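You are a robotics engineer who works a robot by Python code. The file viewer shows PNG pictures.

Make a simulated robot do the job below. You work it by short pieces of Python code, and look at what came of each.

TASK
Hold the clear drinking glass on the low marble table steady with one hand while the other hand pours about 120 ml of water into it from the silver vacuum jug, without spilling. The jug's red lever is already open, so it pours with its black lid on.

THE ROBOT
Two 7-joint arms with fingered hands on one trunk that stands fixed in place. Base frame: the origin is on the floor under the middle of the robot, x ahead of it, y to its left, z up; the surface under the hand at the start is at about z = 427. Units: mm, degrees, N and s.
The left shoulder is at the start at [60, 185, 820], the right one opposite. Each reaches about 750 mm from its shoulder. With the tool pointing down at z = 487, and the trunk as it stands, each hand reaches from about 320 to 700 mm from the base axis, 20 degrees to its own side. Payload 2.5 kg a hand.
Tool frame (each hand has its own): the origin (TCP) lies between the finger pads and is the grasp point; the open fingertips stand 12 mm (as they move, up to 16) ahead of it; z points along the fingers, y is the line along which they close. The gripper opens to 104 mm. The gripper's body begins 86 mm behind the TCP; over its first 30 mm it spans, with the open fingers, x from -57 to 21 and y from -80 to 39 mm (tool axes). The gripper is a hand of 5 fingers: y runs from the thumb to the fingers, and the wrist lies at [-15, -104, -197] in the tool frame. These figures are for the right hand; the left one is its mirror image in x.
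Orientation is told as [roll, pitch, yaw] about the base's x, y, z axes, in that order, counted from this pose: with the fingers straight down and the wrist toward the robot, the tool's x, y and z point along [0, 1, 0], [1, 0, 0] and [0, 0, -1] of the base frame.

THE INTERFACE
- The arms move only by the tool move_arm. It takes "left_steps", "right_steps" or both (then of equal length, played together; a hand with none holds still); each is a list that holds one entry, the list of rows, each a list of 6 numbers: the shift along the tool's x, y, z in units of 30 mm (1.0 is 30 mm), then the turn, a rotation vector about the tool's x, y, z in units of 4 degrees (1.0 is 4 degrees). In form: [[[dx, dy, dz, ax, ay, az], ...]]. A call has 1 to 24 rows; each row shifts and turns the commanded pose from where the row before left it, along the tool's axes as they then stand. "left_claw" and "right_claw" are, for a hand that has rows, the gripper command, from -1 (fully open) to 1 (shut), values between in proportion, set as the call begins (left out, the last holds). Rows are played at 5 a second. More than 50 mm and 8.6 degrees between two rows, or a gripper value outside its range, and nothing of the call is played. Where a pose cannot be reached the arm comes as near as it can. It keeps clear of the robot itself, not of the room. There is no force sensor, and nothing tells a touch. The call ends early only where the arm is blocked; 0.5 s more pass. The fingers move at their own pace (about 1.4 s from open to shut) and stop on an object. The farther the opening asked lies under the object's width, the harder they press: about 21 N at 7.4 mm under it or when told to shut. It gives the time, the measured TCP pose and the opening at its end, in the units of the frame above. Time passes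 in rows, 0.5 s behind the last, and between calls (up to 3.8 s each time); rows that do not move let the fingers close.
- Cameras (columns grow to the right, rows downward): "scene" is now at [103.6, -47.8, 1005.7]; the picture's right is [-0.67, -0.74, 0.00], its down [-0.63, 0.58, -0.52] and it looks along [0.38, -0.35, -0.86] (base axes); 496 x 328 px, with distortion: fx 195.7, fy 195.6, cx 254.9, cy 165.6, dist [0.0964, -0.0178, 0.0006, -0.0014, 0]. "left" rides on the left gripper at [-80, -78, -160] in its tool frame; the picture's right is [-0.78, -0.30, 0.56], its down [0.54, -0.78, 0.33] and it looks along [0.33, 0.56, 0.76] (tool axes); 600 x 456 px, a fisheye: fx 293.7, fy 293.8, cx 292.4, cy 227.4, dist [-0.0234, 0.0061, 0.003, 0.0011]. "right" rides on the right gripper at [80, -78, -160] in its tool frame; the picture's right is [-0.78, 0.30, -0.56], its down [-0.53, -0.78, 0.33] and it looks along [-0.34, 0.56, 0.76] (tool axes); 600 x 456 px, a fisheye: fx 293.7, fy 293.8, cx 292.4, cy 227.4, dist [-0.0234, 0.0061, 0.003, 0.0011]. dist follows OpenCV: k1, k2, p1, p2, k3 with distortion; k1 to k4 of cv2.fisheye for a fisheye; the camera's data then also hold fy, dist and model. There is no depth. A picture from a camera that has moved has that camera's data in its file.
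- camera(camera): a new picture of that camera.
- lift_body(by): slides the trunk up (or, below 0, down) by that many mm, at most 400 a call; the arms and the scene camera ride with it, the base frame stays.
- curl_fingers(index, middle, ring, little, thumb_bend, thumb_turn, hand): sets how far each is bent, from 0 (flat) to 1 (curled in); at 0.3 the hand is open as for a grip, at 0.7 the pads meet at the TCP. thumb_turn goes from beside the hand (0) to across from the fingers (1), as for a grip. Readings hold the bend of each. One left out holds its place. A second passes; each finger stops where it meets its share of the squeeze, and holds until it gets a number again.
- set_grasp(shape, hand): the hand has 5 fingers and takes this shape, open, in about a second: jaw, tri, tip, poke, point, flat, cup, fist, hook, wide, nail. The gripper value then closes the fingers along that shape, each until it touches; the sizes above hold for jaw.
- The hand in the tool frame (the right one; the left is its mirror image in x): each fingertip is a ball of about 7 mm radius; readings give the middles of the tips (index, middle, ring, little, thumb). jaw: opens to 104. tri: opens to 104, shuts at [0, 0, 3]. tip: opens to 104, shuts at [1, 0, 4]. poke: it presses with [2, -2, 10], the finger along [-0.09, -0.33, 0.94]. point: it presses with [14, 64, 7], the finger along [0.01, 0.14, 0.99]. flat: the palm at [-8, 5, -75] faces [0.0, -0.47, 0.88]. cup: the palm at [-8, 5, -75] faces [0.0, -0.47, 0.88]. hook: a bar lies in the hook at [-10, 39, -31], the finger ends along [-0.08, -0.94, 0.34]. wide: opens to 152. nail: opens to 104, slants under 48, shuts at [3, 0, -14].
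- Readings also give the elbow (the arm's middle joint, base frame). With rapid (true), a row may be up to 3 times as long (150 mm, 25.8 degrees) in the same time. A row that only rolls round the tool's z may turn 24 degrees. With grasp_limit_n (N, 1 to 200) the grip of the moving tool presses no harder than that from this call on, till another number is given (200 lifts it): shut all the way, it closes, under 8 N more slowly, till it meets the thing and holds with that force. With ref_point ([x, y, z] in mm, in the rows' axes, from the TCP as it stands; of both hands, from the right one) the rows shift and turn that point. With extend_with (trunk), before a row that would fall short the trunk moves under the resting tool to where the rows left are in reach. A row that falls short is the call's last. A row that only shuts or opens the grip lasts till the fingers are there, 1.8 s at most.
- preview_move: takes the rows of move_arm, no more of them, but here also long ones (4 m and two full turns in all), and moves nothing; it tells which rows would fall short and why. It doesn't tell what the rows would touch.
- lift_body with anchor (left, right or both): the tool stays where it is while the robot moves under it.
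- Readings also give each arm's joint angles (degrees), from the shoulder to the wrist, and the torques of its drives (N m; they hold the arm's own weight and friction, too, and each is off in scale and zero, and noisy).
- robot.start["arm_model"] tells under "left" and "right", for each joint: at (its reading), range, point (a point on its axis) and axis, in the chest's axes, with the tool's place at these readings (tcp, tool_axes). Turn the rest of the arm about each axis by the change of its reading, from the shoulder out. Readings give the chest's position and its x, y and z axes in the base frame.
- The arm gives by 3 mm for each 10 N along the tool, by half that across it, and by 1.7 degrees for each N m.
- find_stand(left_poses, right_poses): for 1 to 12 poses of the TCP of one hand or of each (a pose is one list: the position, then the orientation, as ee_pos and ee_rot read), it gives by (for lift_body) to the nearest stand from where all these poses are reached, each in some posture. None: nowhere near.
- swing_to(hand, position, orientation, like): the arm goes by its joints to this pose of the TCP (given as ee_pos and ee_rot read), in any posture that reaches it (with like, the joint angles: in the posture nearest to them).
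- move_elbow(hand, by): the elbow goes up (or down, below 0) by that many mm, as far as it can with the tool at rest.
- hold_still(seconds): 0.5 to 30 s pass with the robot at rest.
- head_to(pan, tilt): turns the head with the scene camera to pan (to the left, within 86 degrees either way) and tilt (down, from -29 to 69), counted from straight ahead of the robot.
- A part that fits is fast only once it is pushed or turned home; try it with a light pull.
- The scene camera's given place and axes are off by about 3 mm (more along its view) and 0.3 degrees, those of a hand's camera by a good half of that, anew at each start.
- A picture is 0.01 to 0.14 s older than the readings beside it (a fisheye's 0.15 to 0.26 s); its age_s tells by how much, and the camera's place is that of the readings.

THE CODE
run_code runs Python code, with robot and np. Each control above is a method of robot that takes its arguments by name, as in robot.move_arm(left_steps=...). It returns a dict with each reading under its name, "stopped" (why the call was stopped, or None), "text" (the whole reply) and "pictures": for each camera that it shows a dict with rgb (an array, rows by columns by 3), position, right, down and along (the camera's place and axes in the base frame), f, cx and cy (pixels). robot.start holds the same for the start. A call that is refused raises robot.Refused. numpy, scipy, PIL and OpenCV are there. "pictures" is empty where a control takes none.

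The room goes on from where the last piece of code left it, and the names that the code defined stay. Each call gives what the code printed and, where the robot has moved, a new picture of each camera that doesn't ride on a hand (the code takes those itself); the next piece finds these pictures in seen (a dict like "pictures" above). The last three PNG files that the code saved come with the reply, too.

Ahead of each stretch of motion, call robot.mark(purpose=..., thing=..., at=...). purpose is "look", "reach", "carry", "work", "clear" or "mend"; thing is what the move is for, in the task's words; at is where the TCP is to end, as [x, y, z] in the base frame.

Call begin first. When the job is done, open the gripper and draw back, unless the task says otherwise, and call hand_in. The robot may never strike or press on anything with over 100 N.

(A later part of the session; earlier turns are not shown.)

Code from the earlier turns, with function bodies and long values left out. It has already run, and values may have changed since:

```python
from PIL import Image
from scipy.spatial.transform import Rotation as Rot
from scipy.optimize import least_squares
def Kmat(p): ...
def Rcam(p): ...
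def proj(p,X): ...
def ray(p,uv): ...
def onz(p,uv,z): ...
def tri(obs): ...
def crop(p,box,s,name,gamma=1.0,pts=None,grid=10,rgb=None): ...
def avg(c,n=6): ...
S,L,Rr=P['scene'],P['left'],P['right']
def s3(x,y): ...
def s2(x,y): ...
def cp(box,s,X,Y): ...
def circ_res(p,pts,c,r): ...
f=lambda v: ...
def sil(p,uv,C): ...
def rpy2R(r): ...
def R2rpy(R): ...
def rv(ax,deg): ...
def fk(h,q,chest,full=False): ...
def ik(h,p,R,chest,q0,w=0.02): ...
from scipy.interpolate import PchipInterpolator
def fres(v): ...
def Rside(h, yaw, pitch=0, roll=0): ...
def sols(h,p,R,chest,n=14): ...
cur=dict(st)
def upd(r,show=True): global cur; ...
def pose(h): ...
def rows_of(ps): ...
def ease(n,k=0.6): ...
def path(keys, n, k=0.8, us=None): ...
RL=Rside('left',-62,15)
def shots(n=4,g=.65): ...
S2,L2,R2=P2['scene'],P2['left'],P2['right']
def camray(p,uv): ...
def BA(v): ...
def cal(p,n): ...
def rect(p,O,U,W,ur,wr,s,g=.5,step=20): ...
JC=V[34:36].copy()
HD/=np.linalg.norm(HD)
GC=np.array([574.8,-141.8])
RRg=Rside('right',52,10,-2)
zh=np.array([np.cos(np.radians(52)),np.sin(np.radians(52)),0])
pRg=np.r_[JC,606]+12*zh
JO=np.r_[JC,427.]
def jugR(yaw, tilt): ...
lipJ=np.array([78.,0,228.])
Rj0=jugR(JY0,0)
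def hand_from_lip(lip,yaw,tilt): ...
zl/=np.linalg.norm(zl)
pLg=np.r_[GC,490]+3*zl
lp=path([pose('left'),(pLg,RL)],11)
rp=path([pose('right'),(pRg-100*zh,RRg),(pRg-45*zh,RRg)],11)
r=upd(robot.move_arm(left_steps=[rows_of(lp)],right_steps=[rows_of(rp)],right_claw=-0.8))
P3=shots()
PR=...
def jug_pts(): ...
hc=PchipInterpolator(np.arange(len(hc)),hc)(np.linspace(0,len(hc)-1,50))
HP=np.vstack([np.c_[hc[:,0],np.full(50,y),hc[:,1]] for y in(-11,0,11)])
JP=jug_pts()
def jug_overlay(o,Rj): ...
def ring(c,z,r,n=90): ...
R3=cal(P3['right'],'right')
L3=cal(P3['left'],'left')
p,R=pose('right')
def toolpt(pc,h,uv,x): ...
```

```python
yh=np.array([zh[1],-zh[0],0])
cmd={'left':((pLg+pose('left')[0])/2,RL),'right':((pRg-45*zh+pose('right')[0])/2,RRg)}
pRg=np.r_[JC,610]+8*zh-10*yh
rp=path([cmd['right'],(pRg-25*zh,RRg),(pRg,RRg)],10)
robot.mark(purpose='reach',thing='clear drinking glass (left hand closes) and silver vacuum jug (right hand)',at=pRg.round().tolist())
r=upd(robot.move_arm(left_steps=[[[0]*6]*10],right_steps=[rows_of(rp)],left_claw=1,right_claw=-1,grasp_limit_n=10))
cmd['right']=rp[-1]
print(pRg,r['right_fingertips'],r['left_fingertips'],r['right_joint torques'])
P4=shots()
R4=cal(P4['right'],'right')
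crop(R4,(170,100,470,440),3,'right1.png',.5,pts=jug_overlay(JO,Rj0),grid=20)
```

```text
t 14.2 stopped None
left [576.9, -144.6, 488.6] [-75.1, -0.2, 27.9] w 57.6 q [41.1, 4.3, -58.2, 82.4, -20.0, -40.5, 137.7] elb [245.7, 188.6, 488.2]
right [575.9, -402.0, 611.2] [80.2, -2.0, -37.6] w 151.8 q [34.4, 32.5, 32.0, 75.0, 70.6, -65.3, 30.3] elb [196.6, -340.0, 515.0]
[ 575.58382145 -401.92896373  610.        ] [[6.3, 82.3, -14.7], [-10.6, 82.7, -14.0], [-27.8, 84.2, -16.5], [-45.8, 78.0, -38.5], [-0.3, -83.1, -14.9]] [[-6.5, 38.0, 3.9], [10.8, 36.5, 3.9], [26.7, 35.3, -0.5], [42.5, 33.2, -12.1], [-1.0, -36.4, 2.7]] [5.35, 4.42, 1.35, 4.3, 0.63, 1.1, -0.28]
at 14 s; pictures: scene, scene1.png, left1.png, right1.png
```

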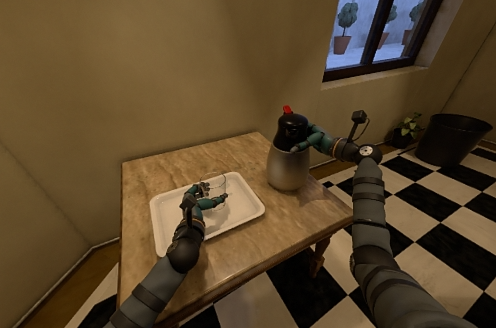

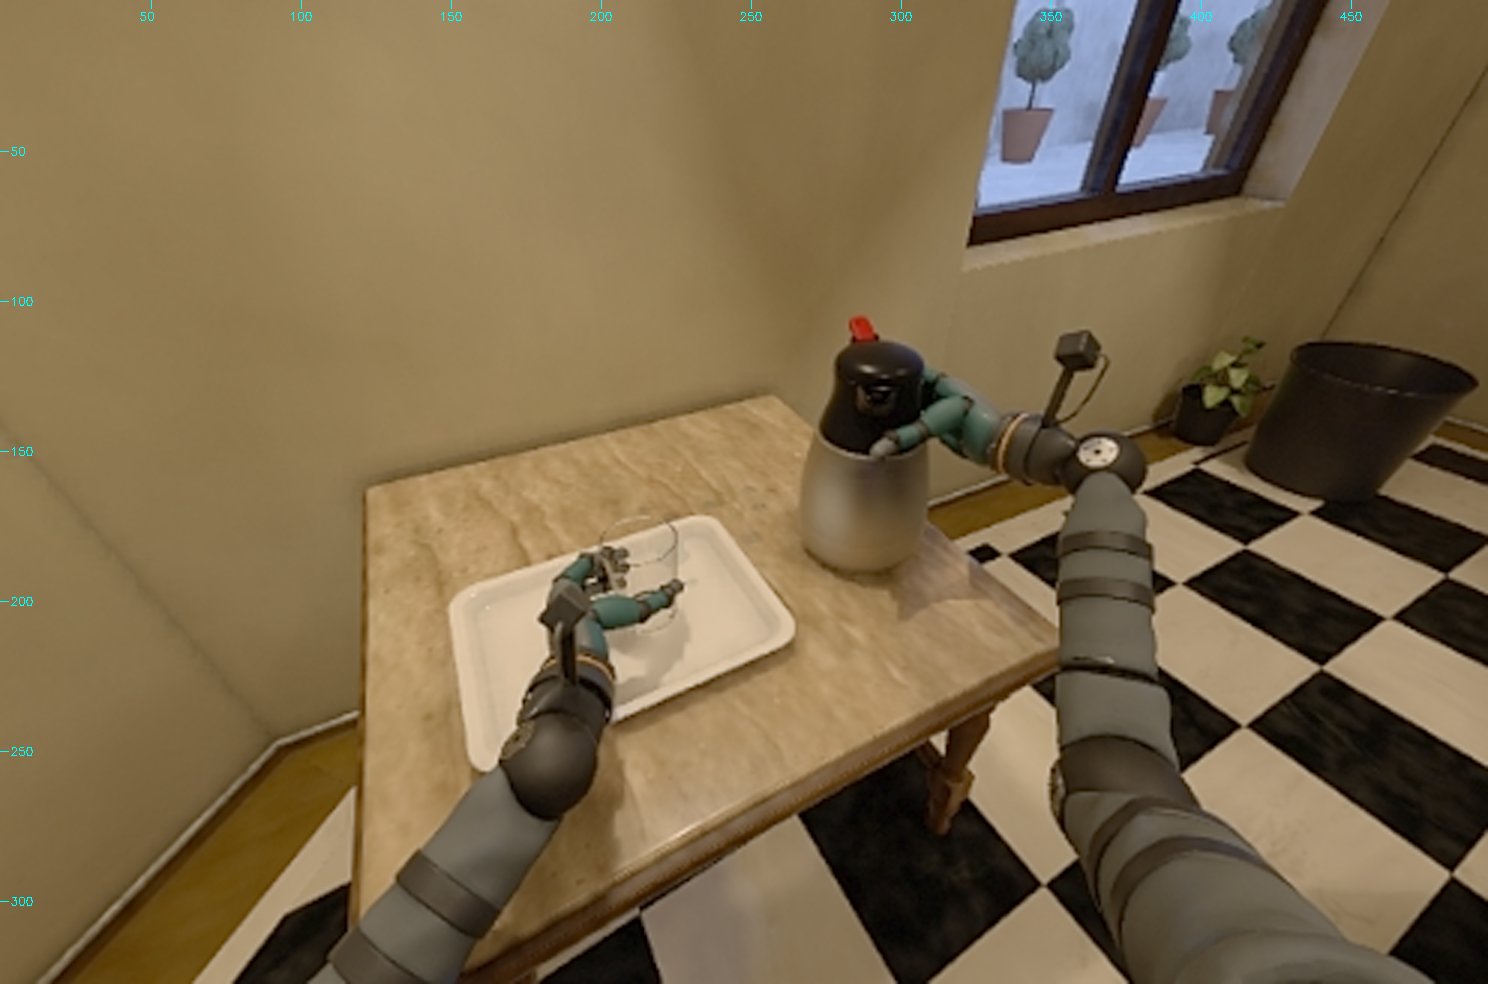

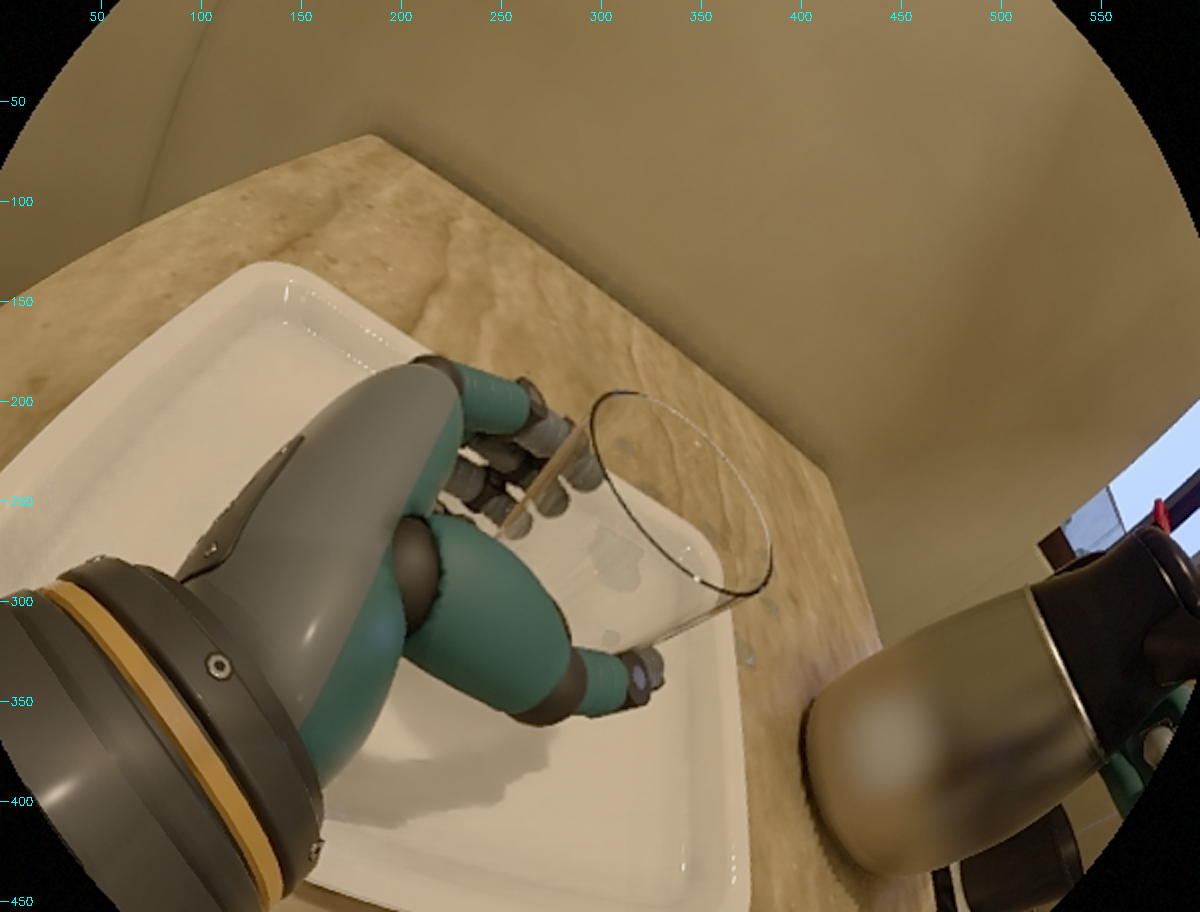

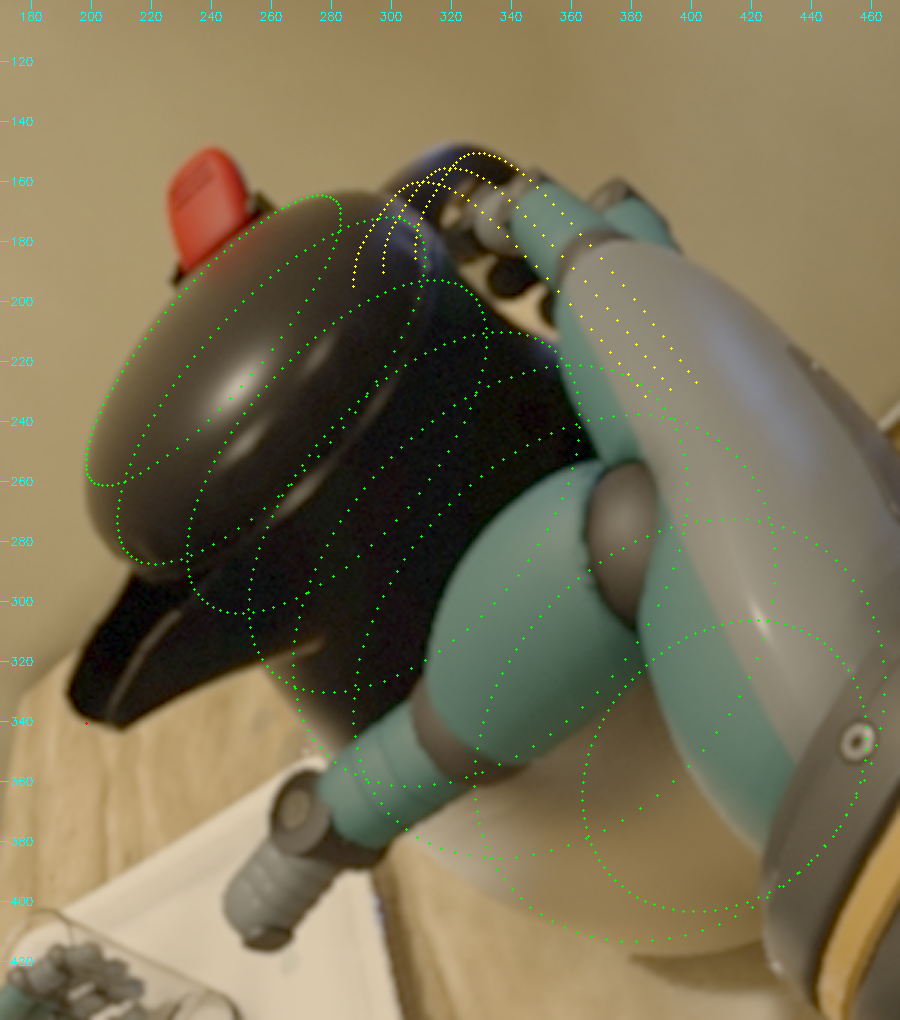

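```python
tq_free=np.array(cur['right_joint torques']);q_free=np.array(cur['right_joint angles'])
robot.mark(purpose='reach',thing='silver vacuum jug (close the grip)',at=pRg.round().tolist())
r=upd(robot.move_arm(right_steps=[[[0]*6]],right_claw=1,grasp_limit_n=200))
print(r['text'])
P5=shots()
R5=cal(P5['right'],'right')
crop(R5,(170,100,470,440),3,'right1.png',.5,pts=jug_overlay(JO,Rj0),grid=20)
crop(P5['scene'],(255,95,365,200),9,'scene1.png',.55)
```

```text
t 17.5 stopped None
left [577.2, -144.3, 488.8] [-75.2, -0.2, 28.0] w 57.1 q [41.0, 4.4, -58.1, 82.5, -20.0, -40.5, 137.7] elb [244.8, 189.6, 492.0]
right [576.7, -402.6, 612.3] [80.5, -2.2, -37.8] w 115.5 q [34.4, 32.6, 32.0, 75.1, 70.6, -65.2, 30.5] elb [198.3, -341.0, 517.0]
t: 17.5
left_ee_pos: [577.2, -144.3, 488.8]
left_ee_rot: [-75.2, -0.2, 28.0]
left_gripper_width: 57.1
left_shape: jaw
left_bend: [0.47, 0.48, 0.49, 0.52, 0.49, 1.0]
left_fingertips: [[-5.0, 37.7, 3.4], [10.8, 36.5, 3.9], [27.7, 35.2, 0.2], [42.5, 33.2, -12.1], [-0.2, -37.7, 3.0]]
left_joint angles: [41.0, 4.4, -58.1, 82.5, -20.0, -40.5, 137.7]
left_joint torques: [6.14, -2.63, 2.22, 4.94, -0.43, 0.61, 0.28]
left_elbow: [244.8, 189.6, 492.0]
right_ee_pos: [576.7, -402.6, 612.3]
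right_ee_rot: [80.5, -2.2, -37.8]
right_gripper_width: 115.5
right_shape: wide
right_bend: [0.32, 0.28, 0.25, 0.08, 0.35, 0.98]
right_fingertips: [[4.7, 59.3, 0.8], [-9.9, 63.4, 0.8], [-26.8, 67.7, -4.9], [-44.0, 72.8, -32.1], [0.2, -49.0, 3.2]]
right_joint angles: [34.4, 32.6, 32.0, 75.1, 70.6, -65.2, 30.5]
right_joint torques: [4.95, 3.75, 0.67, 4.79, 0.92, -0.21, -0.33]
right_elbow: [198.3, -341.0, 517.0]
right joints allow a turn about the tool's z of: [90.0, -50.0]
trunk travel left (down, up): [-245.0, 605.0]
chest position: [2.7, -1.5, 688.6]
chest axes: [[1.0, 0.0001, -0.0042], [-0.0001, 1.0, 0.0025], [0.0042, -0.0025, 1.0]]
head pan, tilt: [-28.0, 35.9]
at 18 s; pictures: scene, left1.png, right1.png, scene1.png
```

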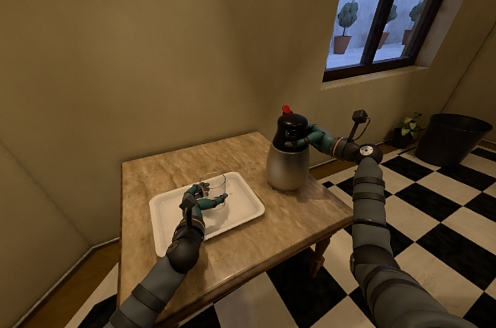

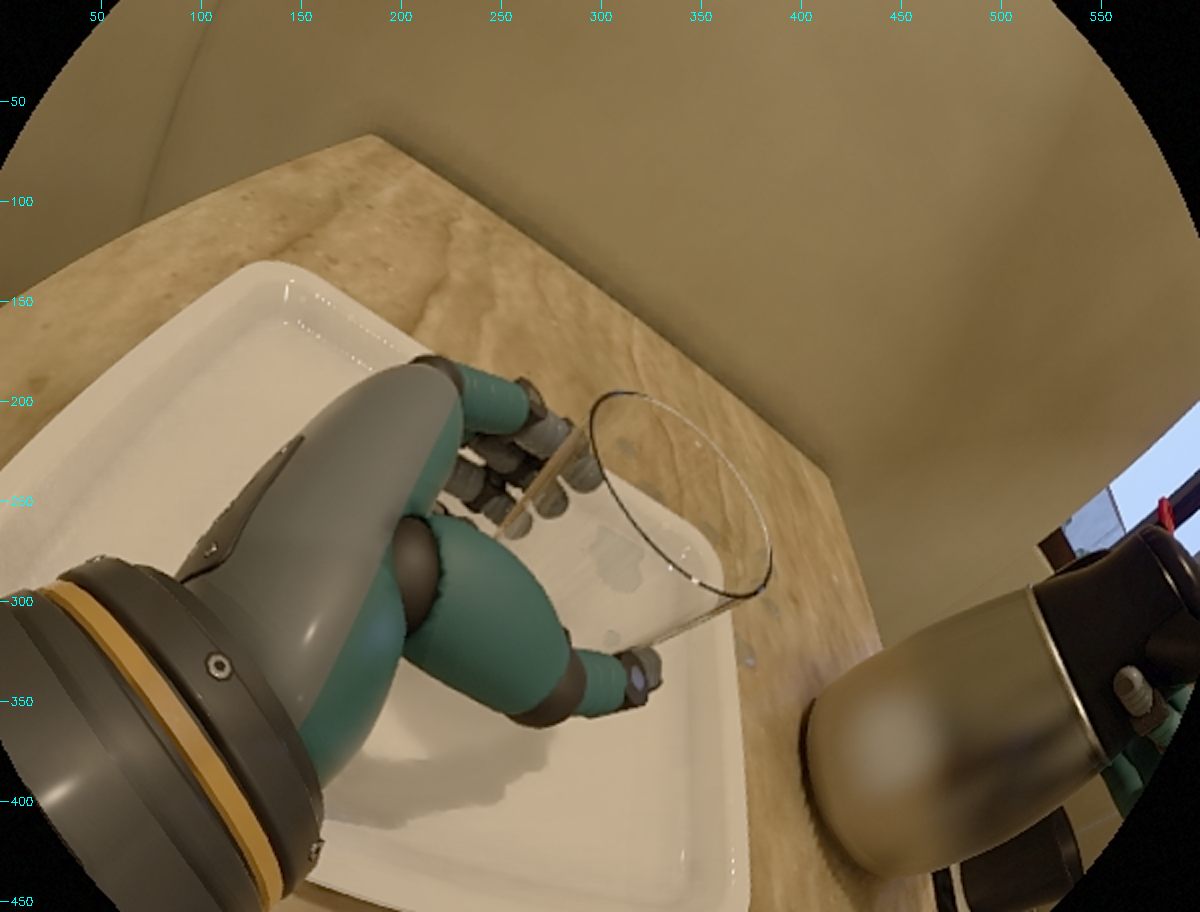

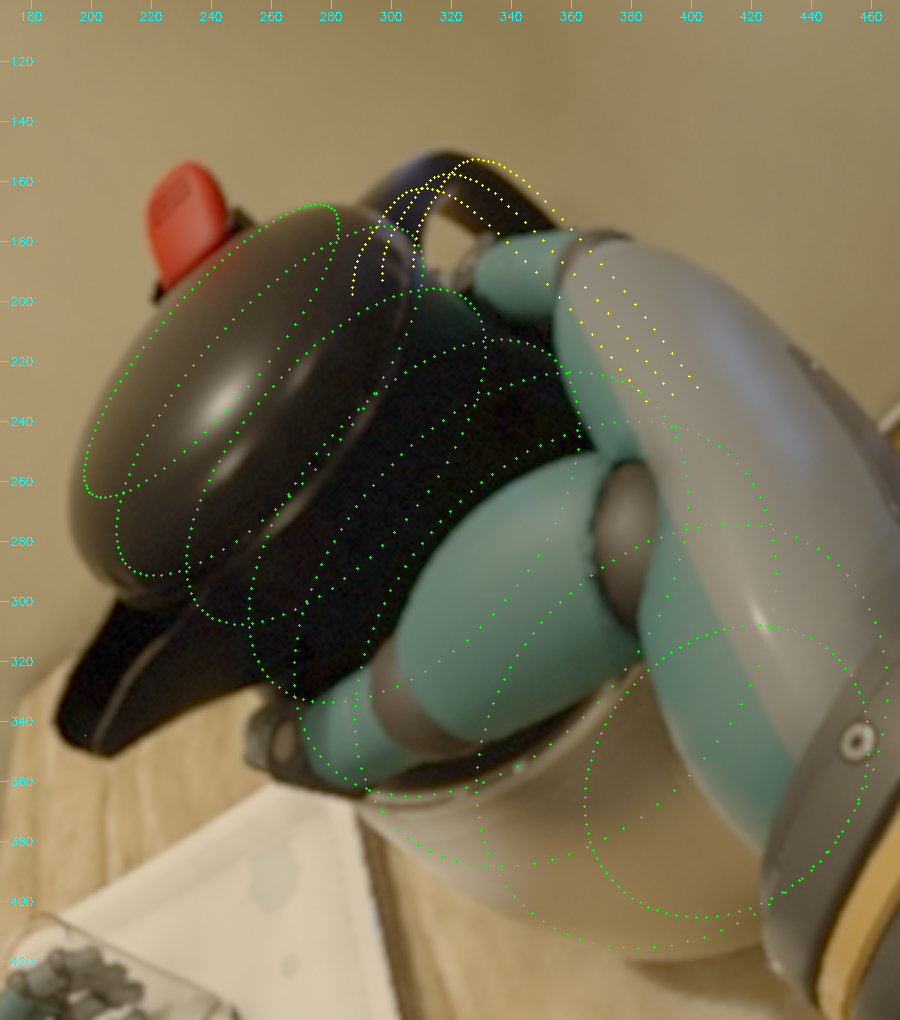

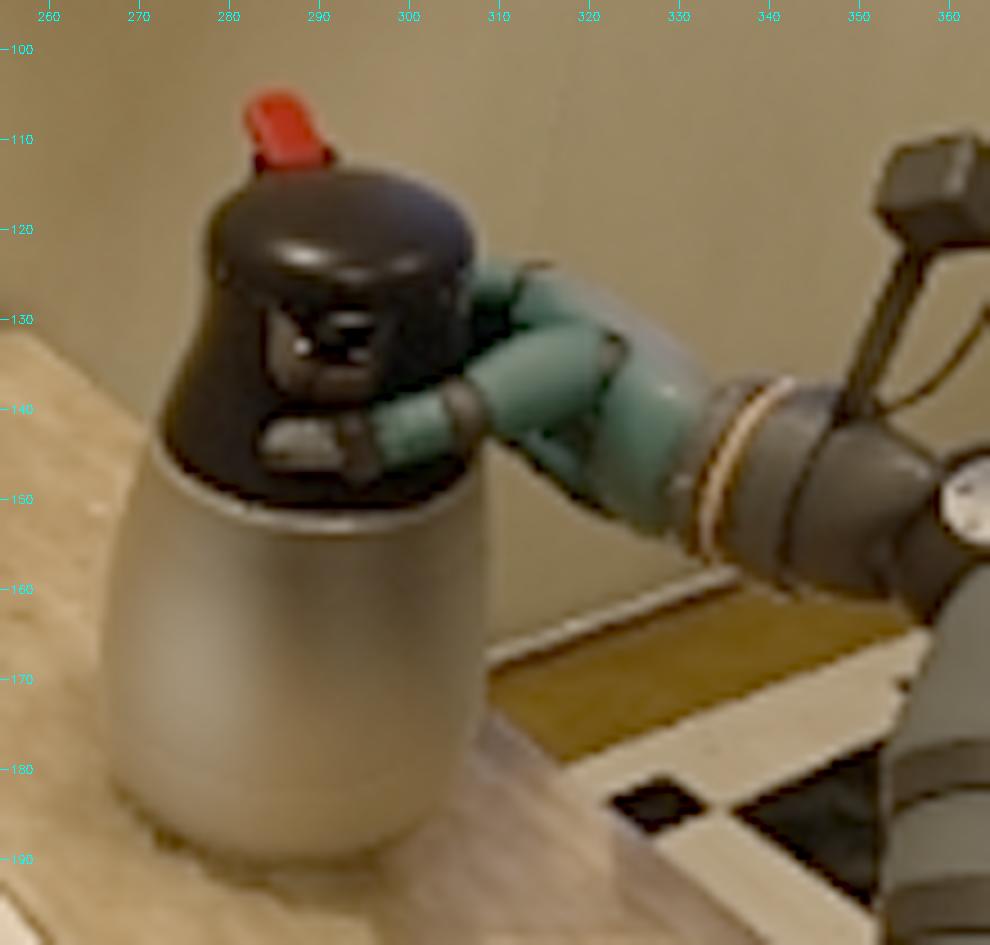

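```python
def go(ps,h='right',show=True,**kw):
    r=upd(robot.move_arm(**{h+'_steps':[rows_of(ps)]},**kw),show);cmd[h]=ps[-1];return r
pup=pRg+[0,0,28]
robot.mark(purpose='carry',thing='silver vacuum jug',at=pup.round().tolist())
r=go(path([cmd['right'],(pup,RRg)],7))
print(r['right_fingertips'],r['right_bend'],r['right_joint torques'])
P6=shots()
a=crop(P5['right'],(170,130,450,440),3,None,.5,grid=20);b=crop(P6['right'],(170,130,450,440),3,None,.5,grid=20)
Image.fromarray(np.hstack([a,b])).save('right1.png')
crop(P6['scene'],(255,85,365,200),9,'scene1.png',.55)
```

```text
t 19.4 stopped None
left [577.2, -144.8, 488.7] [-75.1, -0.2, 27.8] w 57.1 q [41.0, 4.5, -58.1, 82.8, -20.0, -40.6, 137.7] elb [244.1, 188.4, 491.6]
right [575.6, -402.7, 639.2] [80.4, -1.6, -37.6] w 104.2 q [37.1, 34.5, 30.4, 76.7, 69.2, -67.0, 35.3] elb [205.5, -346.5, 522.3]
[[1.7, 55.6, 2.7], [-11.4, 59.5, 3.3], [-28.5, 66.8, -4.1], [-44.0, 72.8, -32.1], [-2.3, -50.4, 3.8]] [0.33, 0.3, 0.26, 0.08, 0.32, 0.98] [10.62, 6.53, 3.94, 7.99, 2.34, 3.56, -0.07]
at 19 s; pictures: scene, left1.png, right1.png, scene1.png
```

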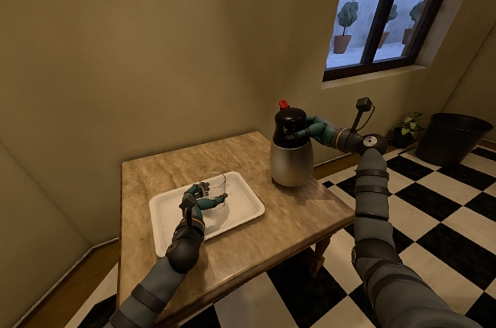

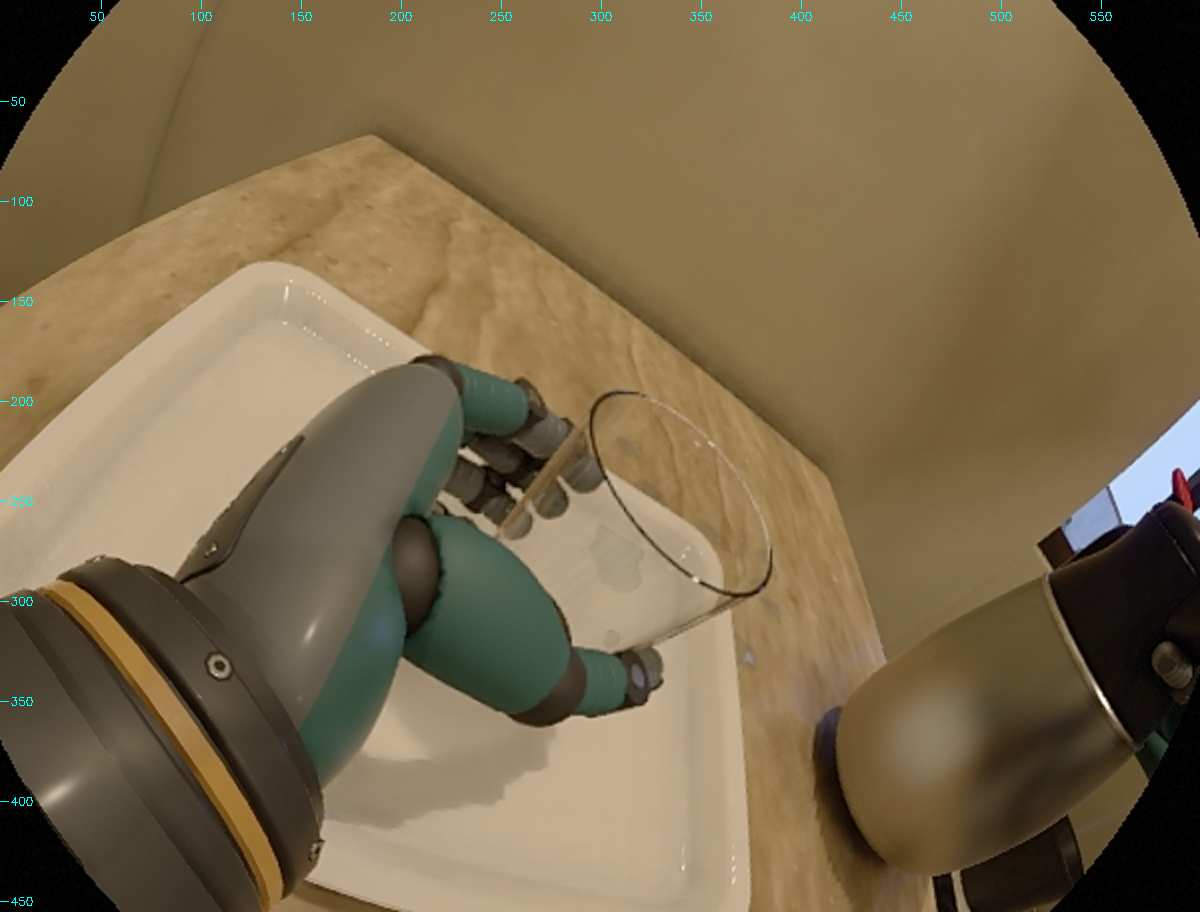

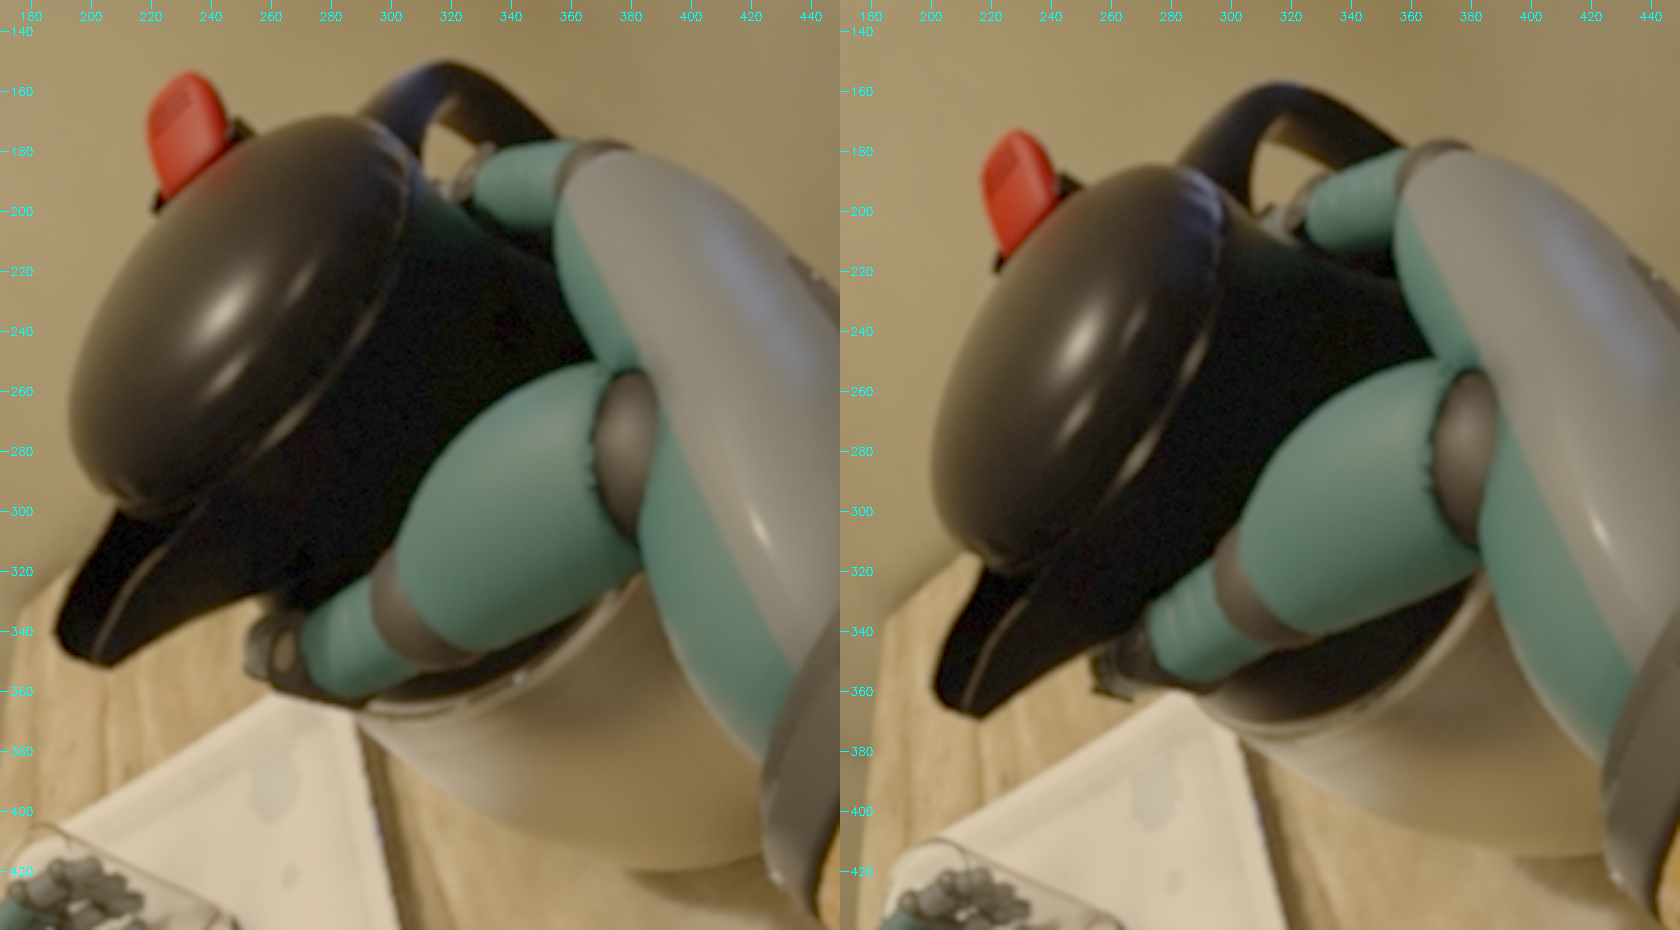

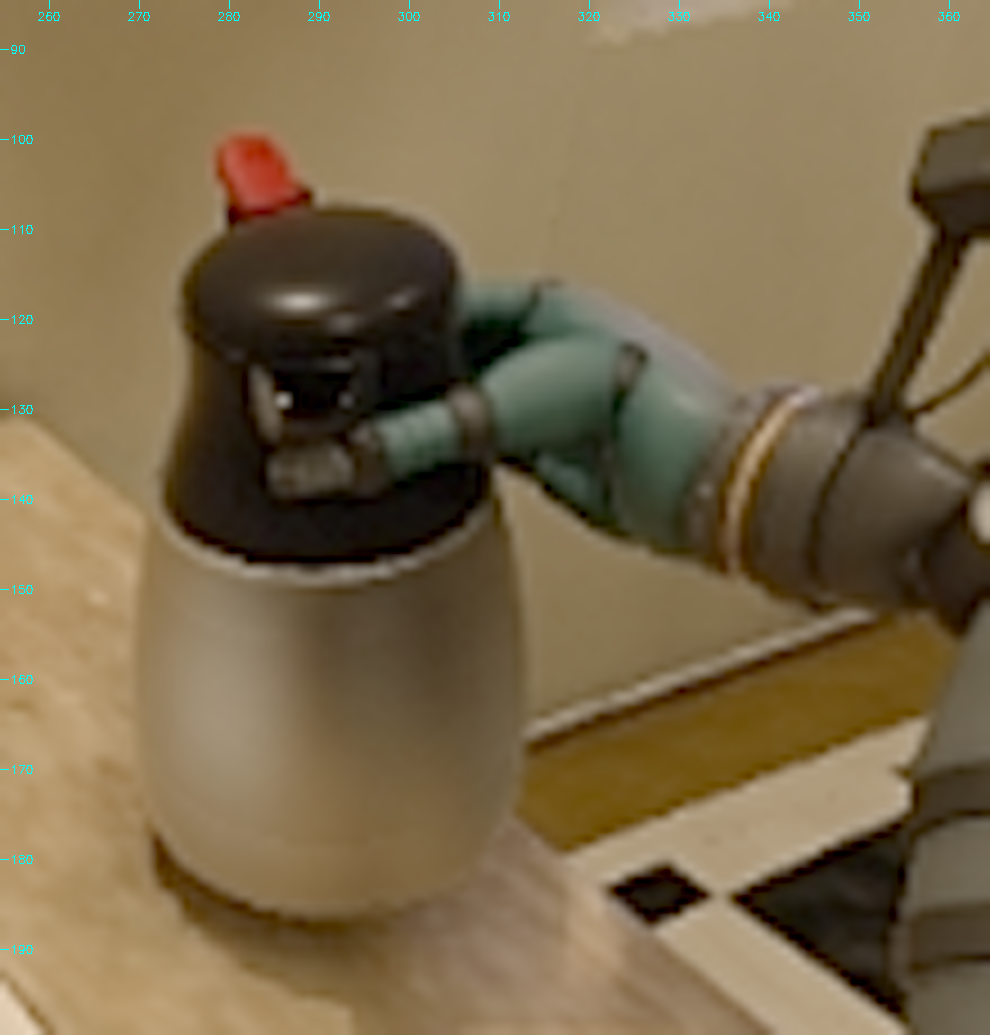

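```python
HH=np.linspace(0,249,250);RH=PR(HH)
def sil_res(pc,uvs,o,Rj):
    out=[]
    for uv in uvs:
        c,d=ray(pc,uv);c=Rj.T@(c-o);d=Rj.T@d
        t0=(np.array([0,0,125])-c)@d;X=c+(t0+np.linspace(-160,160,321))[:,None]*d
        r=np.hypot(X[:,0],X[:,1])-np.interp(X[:,2],HH,RH)
        r=np.maximum(r,np.maximum(-X[:,2],X[:,2]-249));out.append(r.min()/max(t0/300,.6))
    return out
def fitjug(sils,pts,o0,R0_,prior=0.01):
    def f(v):
        o=o0+v[:3];Rj=Rot.from_rotvec(np.radians(v[3:])).as_matrix()@R0_;out=[]
        for pc,uvs in sils: out+=sil_res(pc,uvs,o,Rj)
        for pc,uv,X in pts: out+=list((proj(pc,o+Rj@np.array(X))[0]-uv)*.7)
        return np.r_[out,prior*v]
    s=least_squares(f,np.zeros(6),loss='soft_l1',diff_step=None,x_scale=1.)
    return o0+s.x[:3],Rot.from_rotvec(np.radians(s.x[3:])).as_matrix()@R0_,s.fun
R2c=cal(R2,'right')
# landmarks on the unmoved jug
def lm(obs_):
    X,e=tri(obs_);print(e);return Rj0.T@(X-JO)
LEV=lm([(R2c,cp((115,235),6,210,173)),(R3,cp((140,150),4,258,101)),(R4,cp((170,100),3,212,148)),(cal(S2,'scene'),cp((260,98),11,288,85)),(cal(L2,'left'),cp((490,255),8,578,110))])
LIPM=lm([(R2c,cp((115,235),6,82,880)),(R3,cp((140,150),4,82,778)),(R4,cp((170,100),3,90,714)),(cal(L2,'left'),cp((490,255),8,715,712)),(cal(L,'left'),(570,93)),(cal(S,'scene'),(239.5,75.3))])
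print(LEV,LIPM)
S6,L6,R6=[cal(P6[c],c) for c in('scene','left','right')]
sS=[cp((255,85),9,*q) for q in [(184,290),(192,360),(178,420),(150,530),(135,650),(140,760),(175,850),(250,900),(340,917),(430,890),(495,835),(523,740),(519,600),(500,510),(458,270),(420,222),(350,205),(210,240)]]
sL=[s2(*q) for q in [(1090,552),(1030,582),(960,615),(890,660),(850,700),(837,760),(862,835),(920,873),(980,858),(1050,818),(1110,772),(1165,502)]]
sR=[cp((170,130),3,x-840,y) for x,y in [(1160,165),(1100,178),(1030,228),(965,315),(935,400),(932,470),(955,530),(1280,240),(1350,275),(1240,770),(1320,830),(1420,856),(1500,856)]]
o6,Rj6,fr=fitjug([(S6,sS),(L6,sL),(R6,sR)],[(R6,cp((170,130),3,1018-840,129),LEV),(R6,cp((170,130),3,955-840,708),LIPM),(S6,cp((255,85),9,248,136),LEV)],JO+[0,0,18],Rj0)
def jug_angles(Rj):
    # yaw of the spout, forward tilt, sideways lean
    return Rot.from_matrix(Rj).as_euler('ZYX',degrees=True).round(1)
print(o6.round(1),jug_angles(Rj6),fr.round(1))
p,R=pose('right');print('tips in jug frame',((p+np.array(cur['right_fingertips'])@R.T-o6)@Rj6).round(0))
print('lowest',(o6+JP@Rj6.T)[:,2].min())
crop(R6,(170,130,450,440),3,'a.png',.5,pts=jug_overlay(o6,Rj6),grid=20)
crop(L6,(390,220,600,450),5,'b.png',.5,pts=jug_overlay(o6,Rj6),grid=20)
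def jac(h,q,X):
    ch=np.array(cur['chest position']);p0,R_=fk(h,q,ch);l=R_.T@(X-p0);out=[]
    for i in range(7):
        d=np.array(q,float);d[i]+=.01;p1,R1=fk(h,d,ch);out.append((p1+R1@l-X)/np.radians(.01)/1000)
    return np.array(out)
Jz=jac('right',cur['right_joint angles'],o6+Rj6@[0,0,100])[:,2];dt=np.array(cur['right_joint torques'])-tq_free
print(Jz.round(3),dt,'weight N',Jz@dt/(Jz@Jz))
```

```text
[1.1, 0.6, 2.3, 1.4, 3.1]
[2.6, 3.0, 1.8, 4.0, 1.6, 4.6]
[-61.07176028 -26.90581938 260.3       ] [ 77.64030816   1.03844785 227.3       ]
[ 571.6 -420.9  447.1] [145.6   1.5   4.5] [ 0.9  0.2 -0.  -1.8 -3.  -3.4 -2.3 -1.5  0.5  0.8  2.2  1.7  1.1  0.2 -1.3 -0.5  0.1  0.5  2.6 -0.9  0.  -0.1  1.5  1.3  1.4  0.1 -3.8 -5.  -3.4 -0.5 -3.   0.9  3.2  2.7  0.1 -2.5  2.2  0.5  1.7
  6.1  8.6  2.6 -4.4 -0.6 -0.1 -0.4 -1.5 -0.2 -0.1 -0.1 -0.1  0.  -0.   0.   0. ]
tips in jug frame [[-54.  -2. 194.]
 [-58.  -1. 181.]
 [-64.   8. 165.]
 [-69.  38. 152.]
 [ 52.  -9. 191.]]
lowest 442.3030635607926
[0.508 0.176 0.173 0.302 0.154 0.141 0.021] [5.27 2.11 2.59 3.69 1.71 2.46 0.21] weight N 11.500894864697587
at 19 s; pictures: a.png, b.png
```

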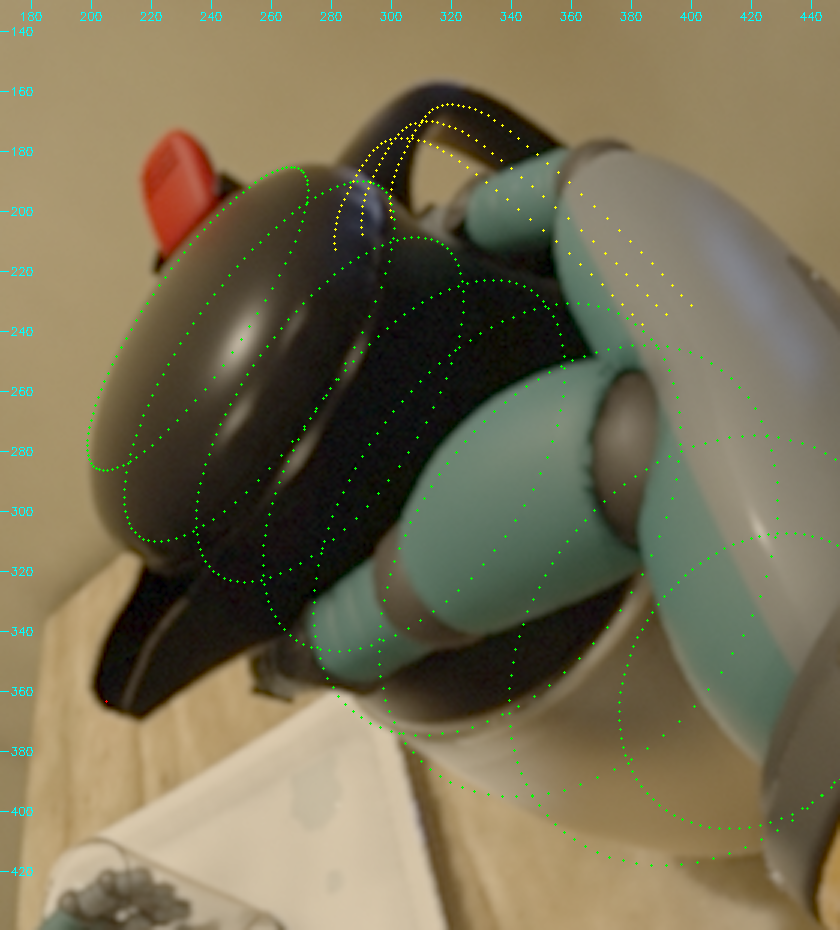

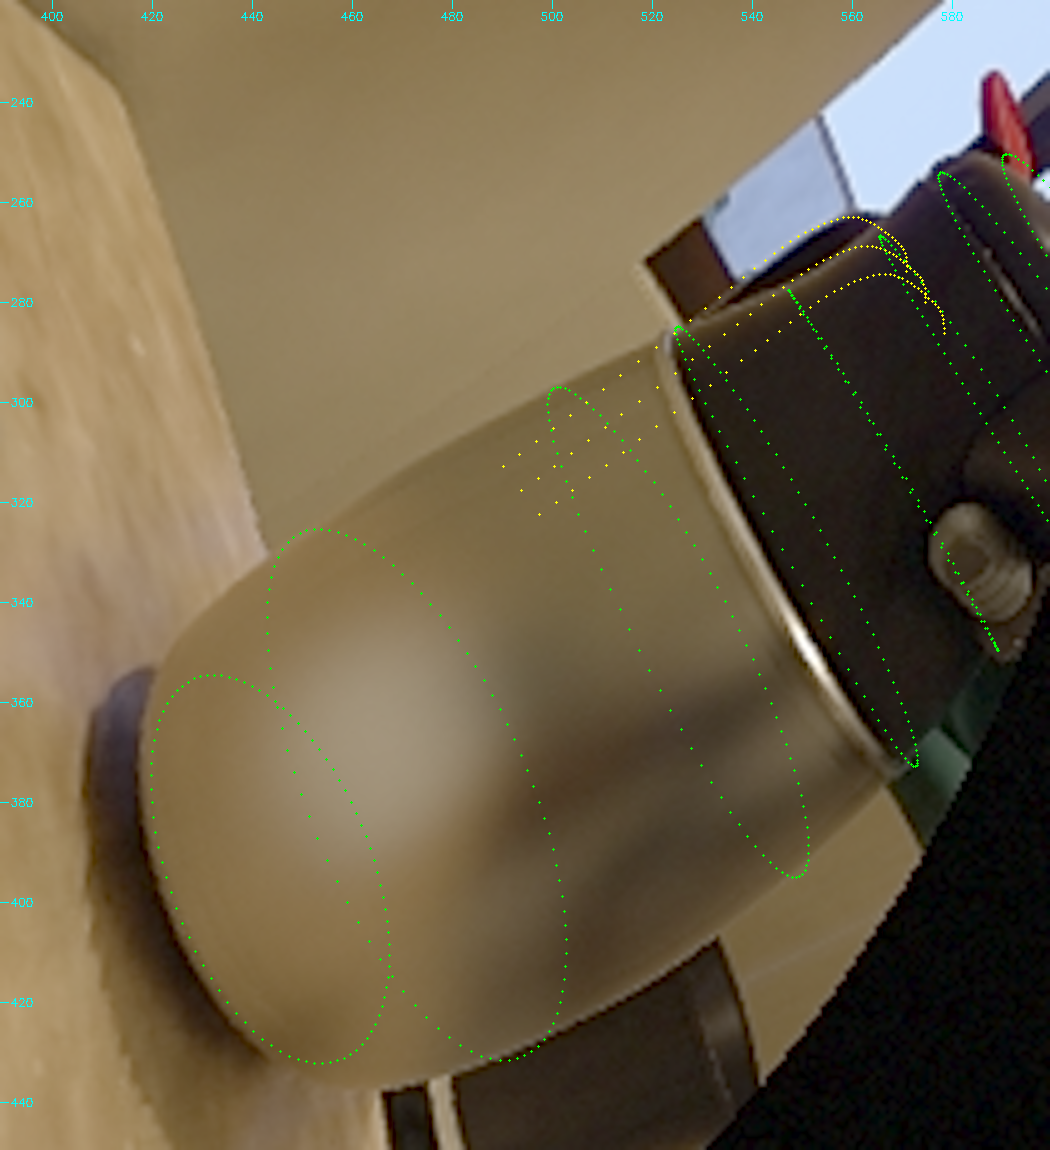

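```python
def fitjug(sils,pts,o0,R0_,prior=0.01):
    sr=[[ray(pc,uv) for uv in uvs] for pc,uvs in sils];C=np.array([c for s in sr for c,d in s]);D=np.array([d for s in sr for c,d in s])
    piv=np.array([0,0,190.]);c0=o0+R0_@piv
    def T(v):
        Rj=Rot.from_rotvec(np.radians(v[3:])).as_matrix()@R0_;return c0+v[:3]-Rj@piv,Rj
    ts=np.linspace(-170,170,681)
    def f(v):
        o,Rj=T(v);c=(C-o)@Rj;d=D@Rj;t0=((np.array([0,0,125])-c)*d).sum(1)
        X=c[:,None]+(t0[:,None]+ts)[...,None]*d[:,None]
        r=np.hypot(X[...,0],X[...,1])-np.interp(X[...,2],HH,RH)
        r=np.maximum(r,np.maximum(-X[...,2],X[...,2]-249));out=list(r.min(1)/np.maximum(t0/300,.6))
        for pc,uv,X in pts: out+=list((proj(pc,o+Rj@np.array(X))[0]-uv)*.5)
        return np.r_[out,prior*v]
    def jf(v): return np.array([(f(v+e*.4)-f(v-e*.4))/.8 for e in np.eye(6)]).T
    v=np.zeros(6)
    for it in range(25):
        r=f(v);w=1/np.sqrt(np.sqrt(1+(r/1.5)**2));Jm=jf(v)*w[:,None];v=v-.8*np.linalg.lstsq(Jm,r*w,rcond=None)[0]
    return T(v)+(f(v),)
o6,Rj6,fr=fitjug([(S6,sS),(L6,sL),(R6,sR)],[(R6,cp((170,130),3,1018-840,129),LEV),(R6,cp((170,130),3,955-840,708),LIPM),(S6,cp((255,85),9,248,136),LEV)],JO+[0,0,18],Rj0)
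print(o6.round(1),jug_angles(Rj6),fr.round(1))
p,R=pose('right');print('tips in jug frame',((p+np.array(cur['right_fingertips'])@R.T-o6)@Rj6).round(0))
print('lowest',(o6+JP@Rj6.T)[:,2].min())
crop(R6,(170,130,450,440),3,'a.png',.5,pts=jug_overlay(o6,Rj6),grid=20)
crop(L6,(390,220,600,450),5,'b.png',.5,pts=jug_overlay(o6,Rj6),grid=20)
crop(S6,(255,85,365,200),9,'c.png',.55,pts=jug_overlay(o6,Rj6))
```

```text
[ 572.4 -422.3  447.2] [145.    2.1   4.8] [ 0.7 -0.  -0.1 -1.7 -2.8 -3.1 -1.8 -1.1  0.7  1.   2.2  1.6  1.1  0.2 -1.  -0.4  0.   0.4  2.4 -1.  -0.  -0.1  1.8  1.5  1.6  0.7 -3.5 -4.8 -3.2 -0.7 -2.3  0.9  3.3  2.5  0.  -2.9  1.4  1.3  1.9
  6.6  9.5  3.9 -3.1 -0.7 -0.  -0.5 -0.6 -0.1 -0.1 -0.   0.1  0.  -0.1  0.   0. ]
tips in jug frame [[-54.  -2. 194.]
 [-58.  -2. 181.]
 [-64.   8. 164.]
 [-69.  37. 151.]
 [ 52.  -8. 191.]]
lowest 441.94540670421674
at 19 s; pictures: a.png, b.png, c.png
```

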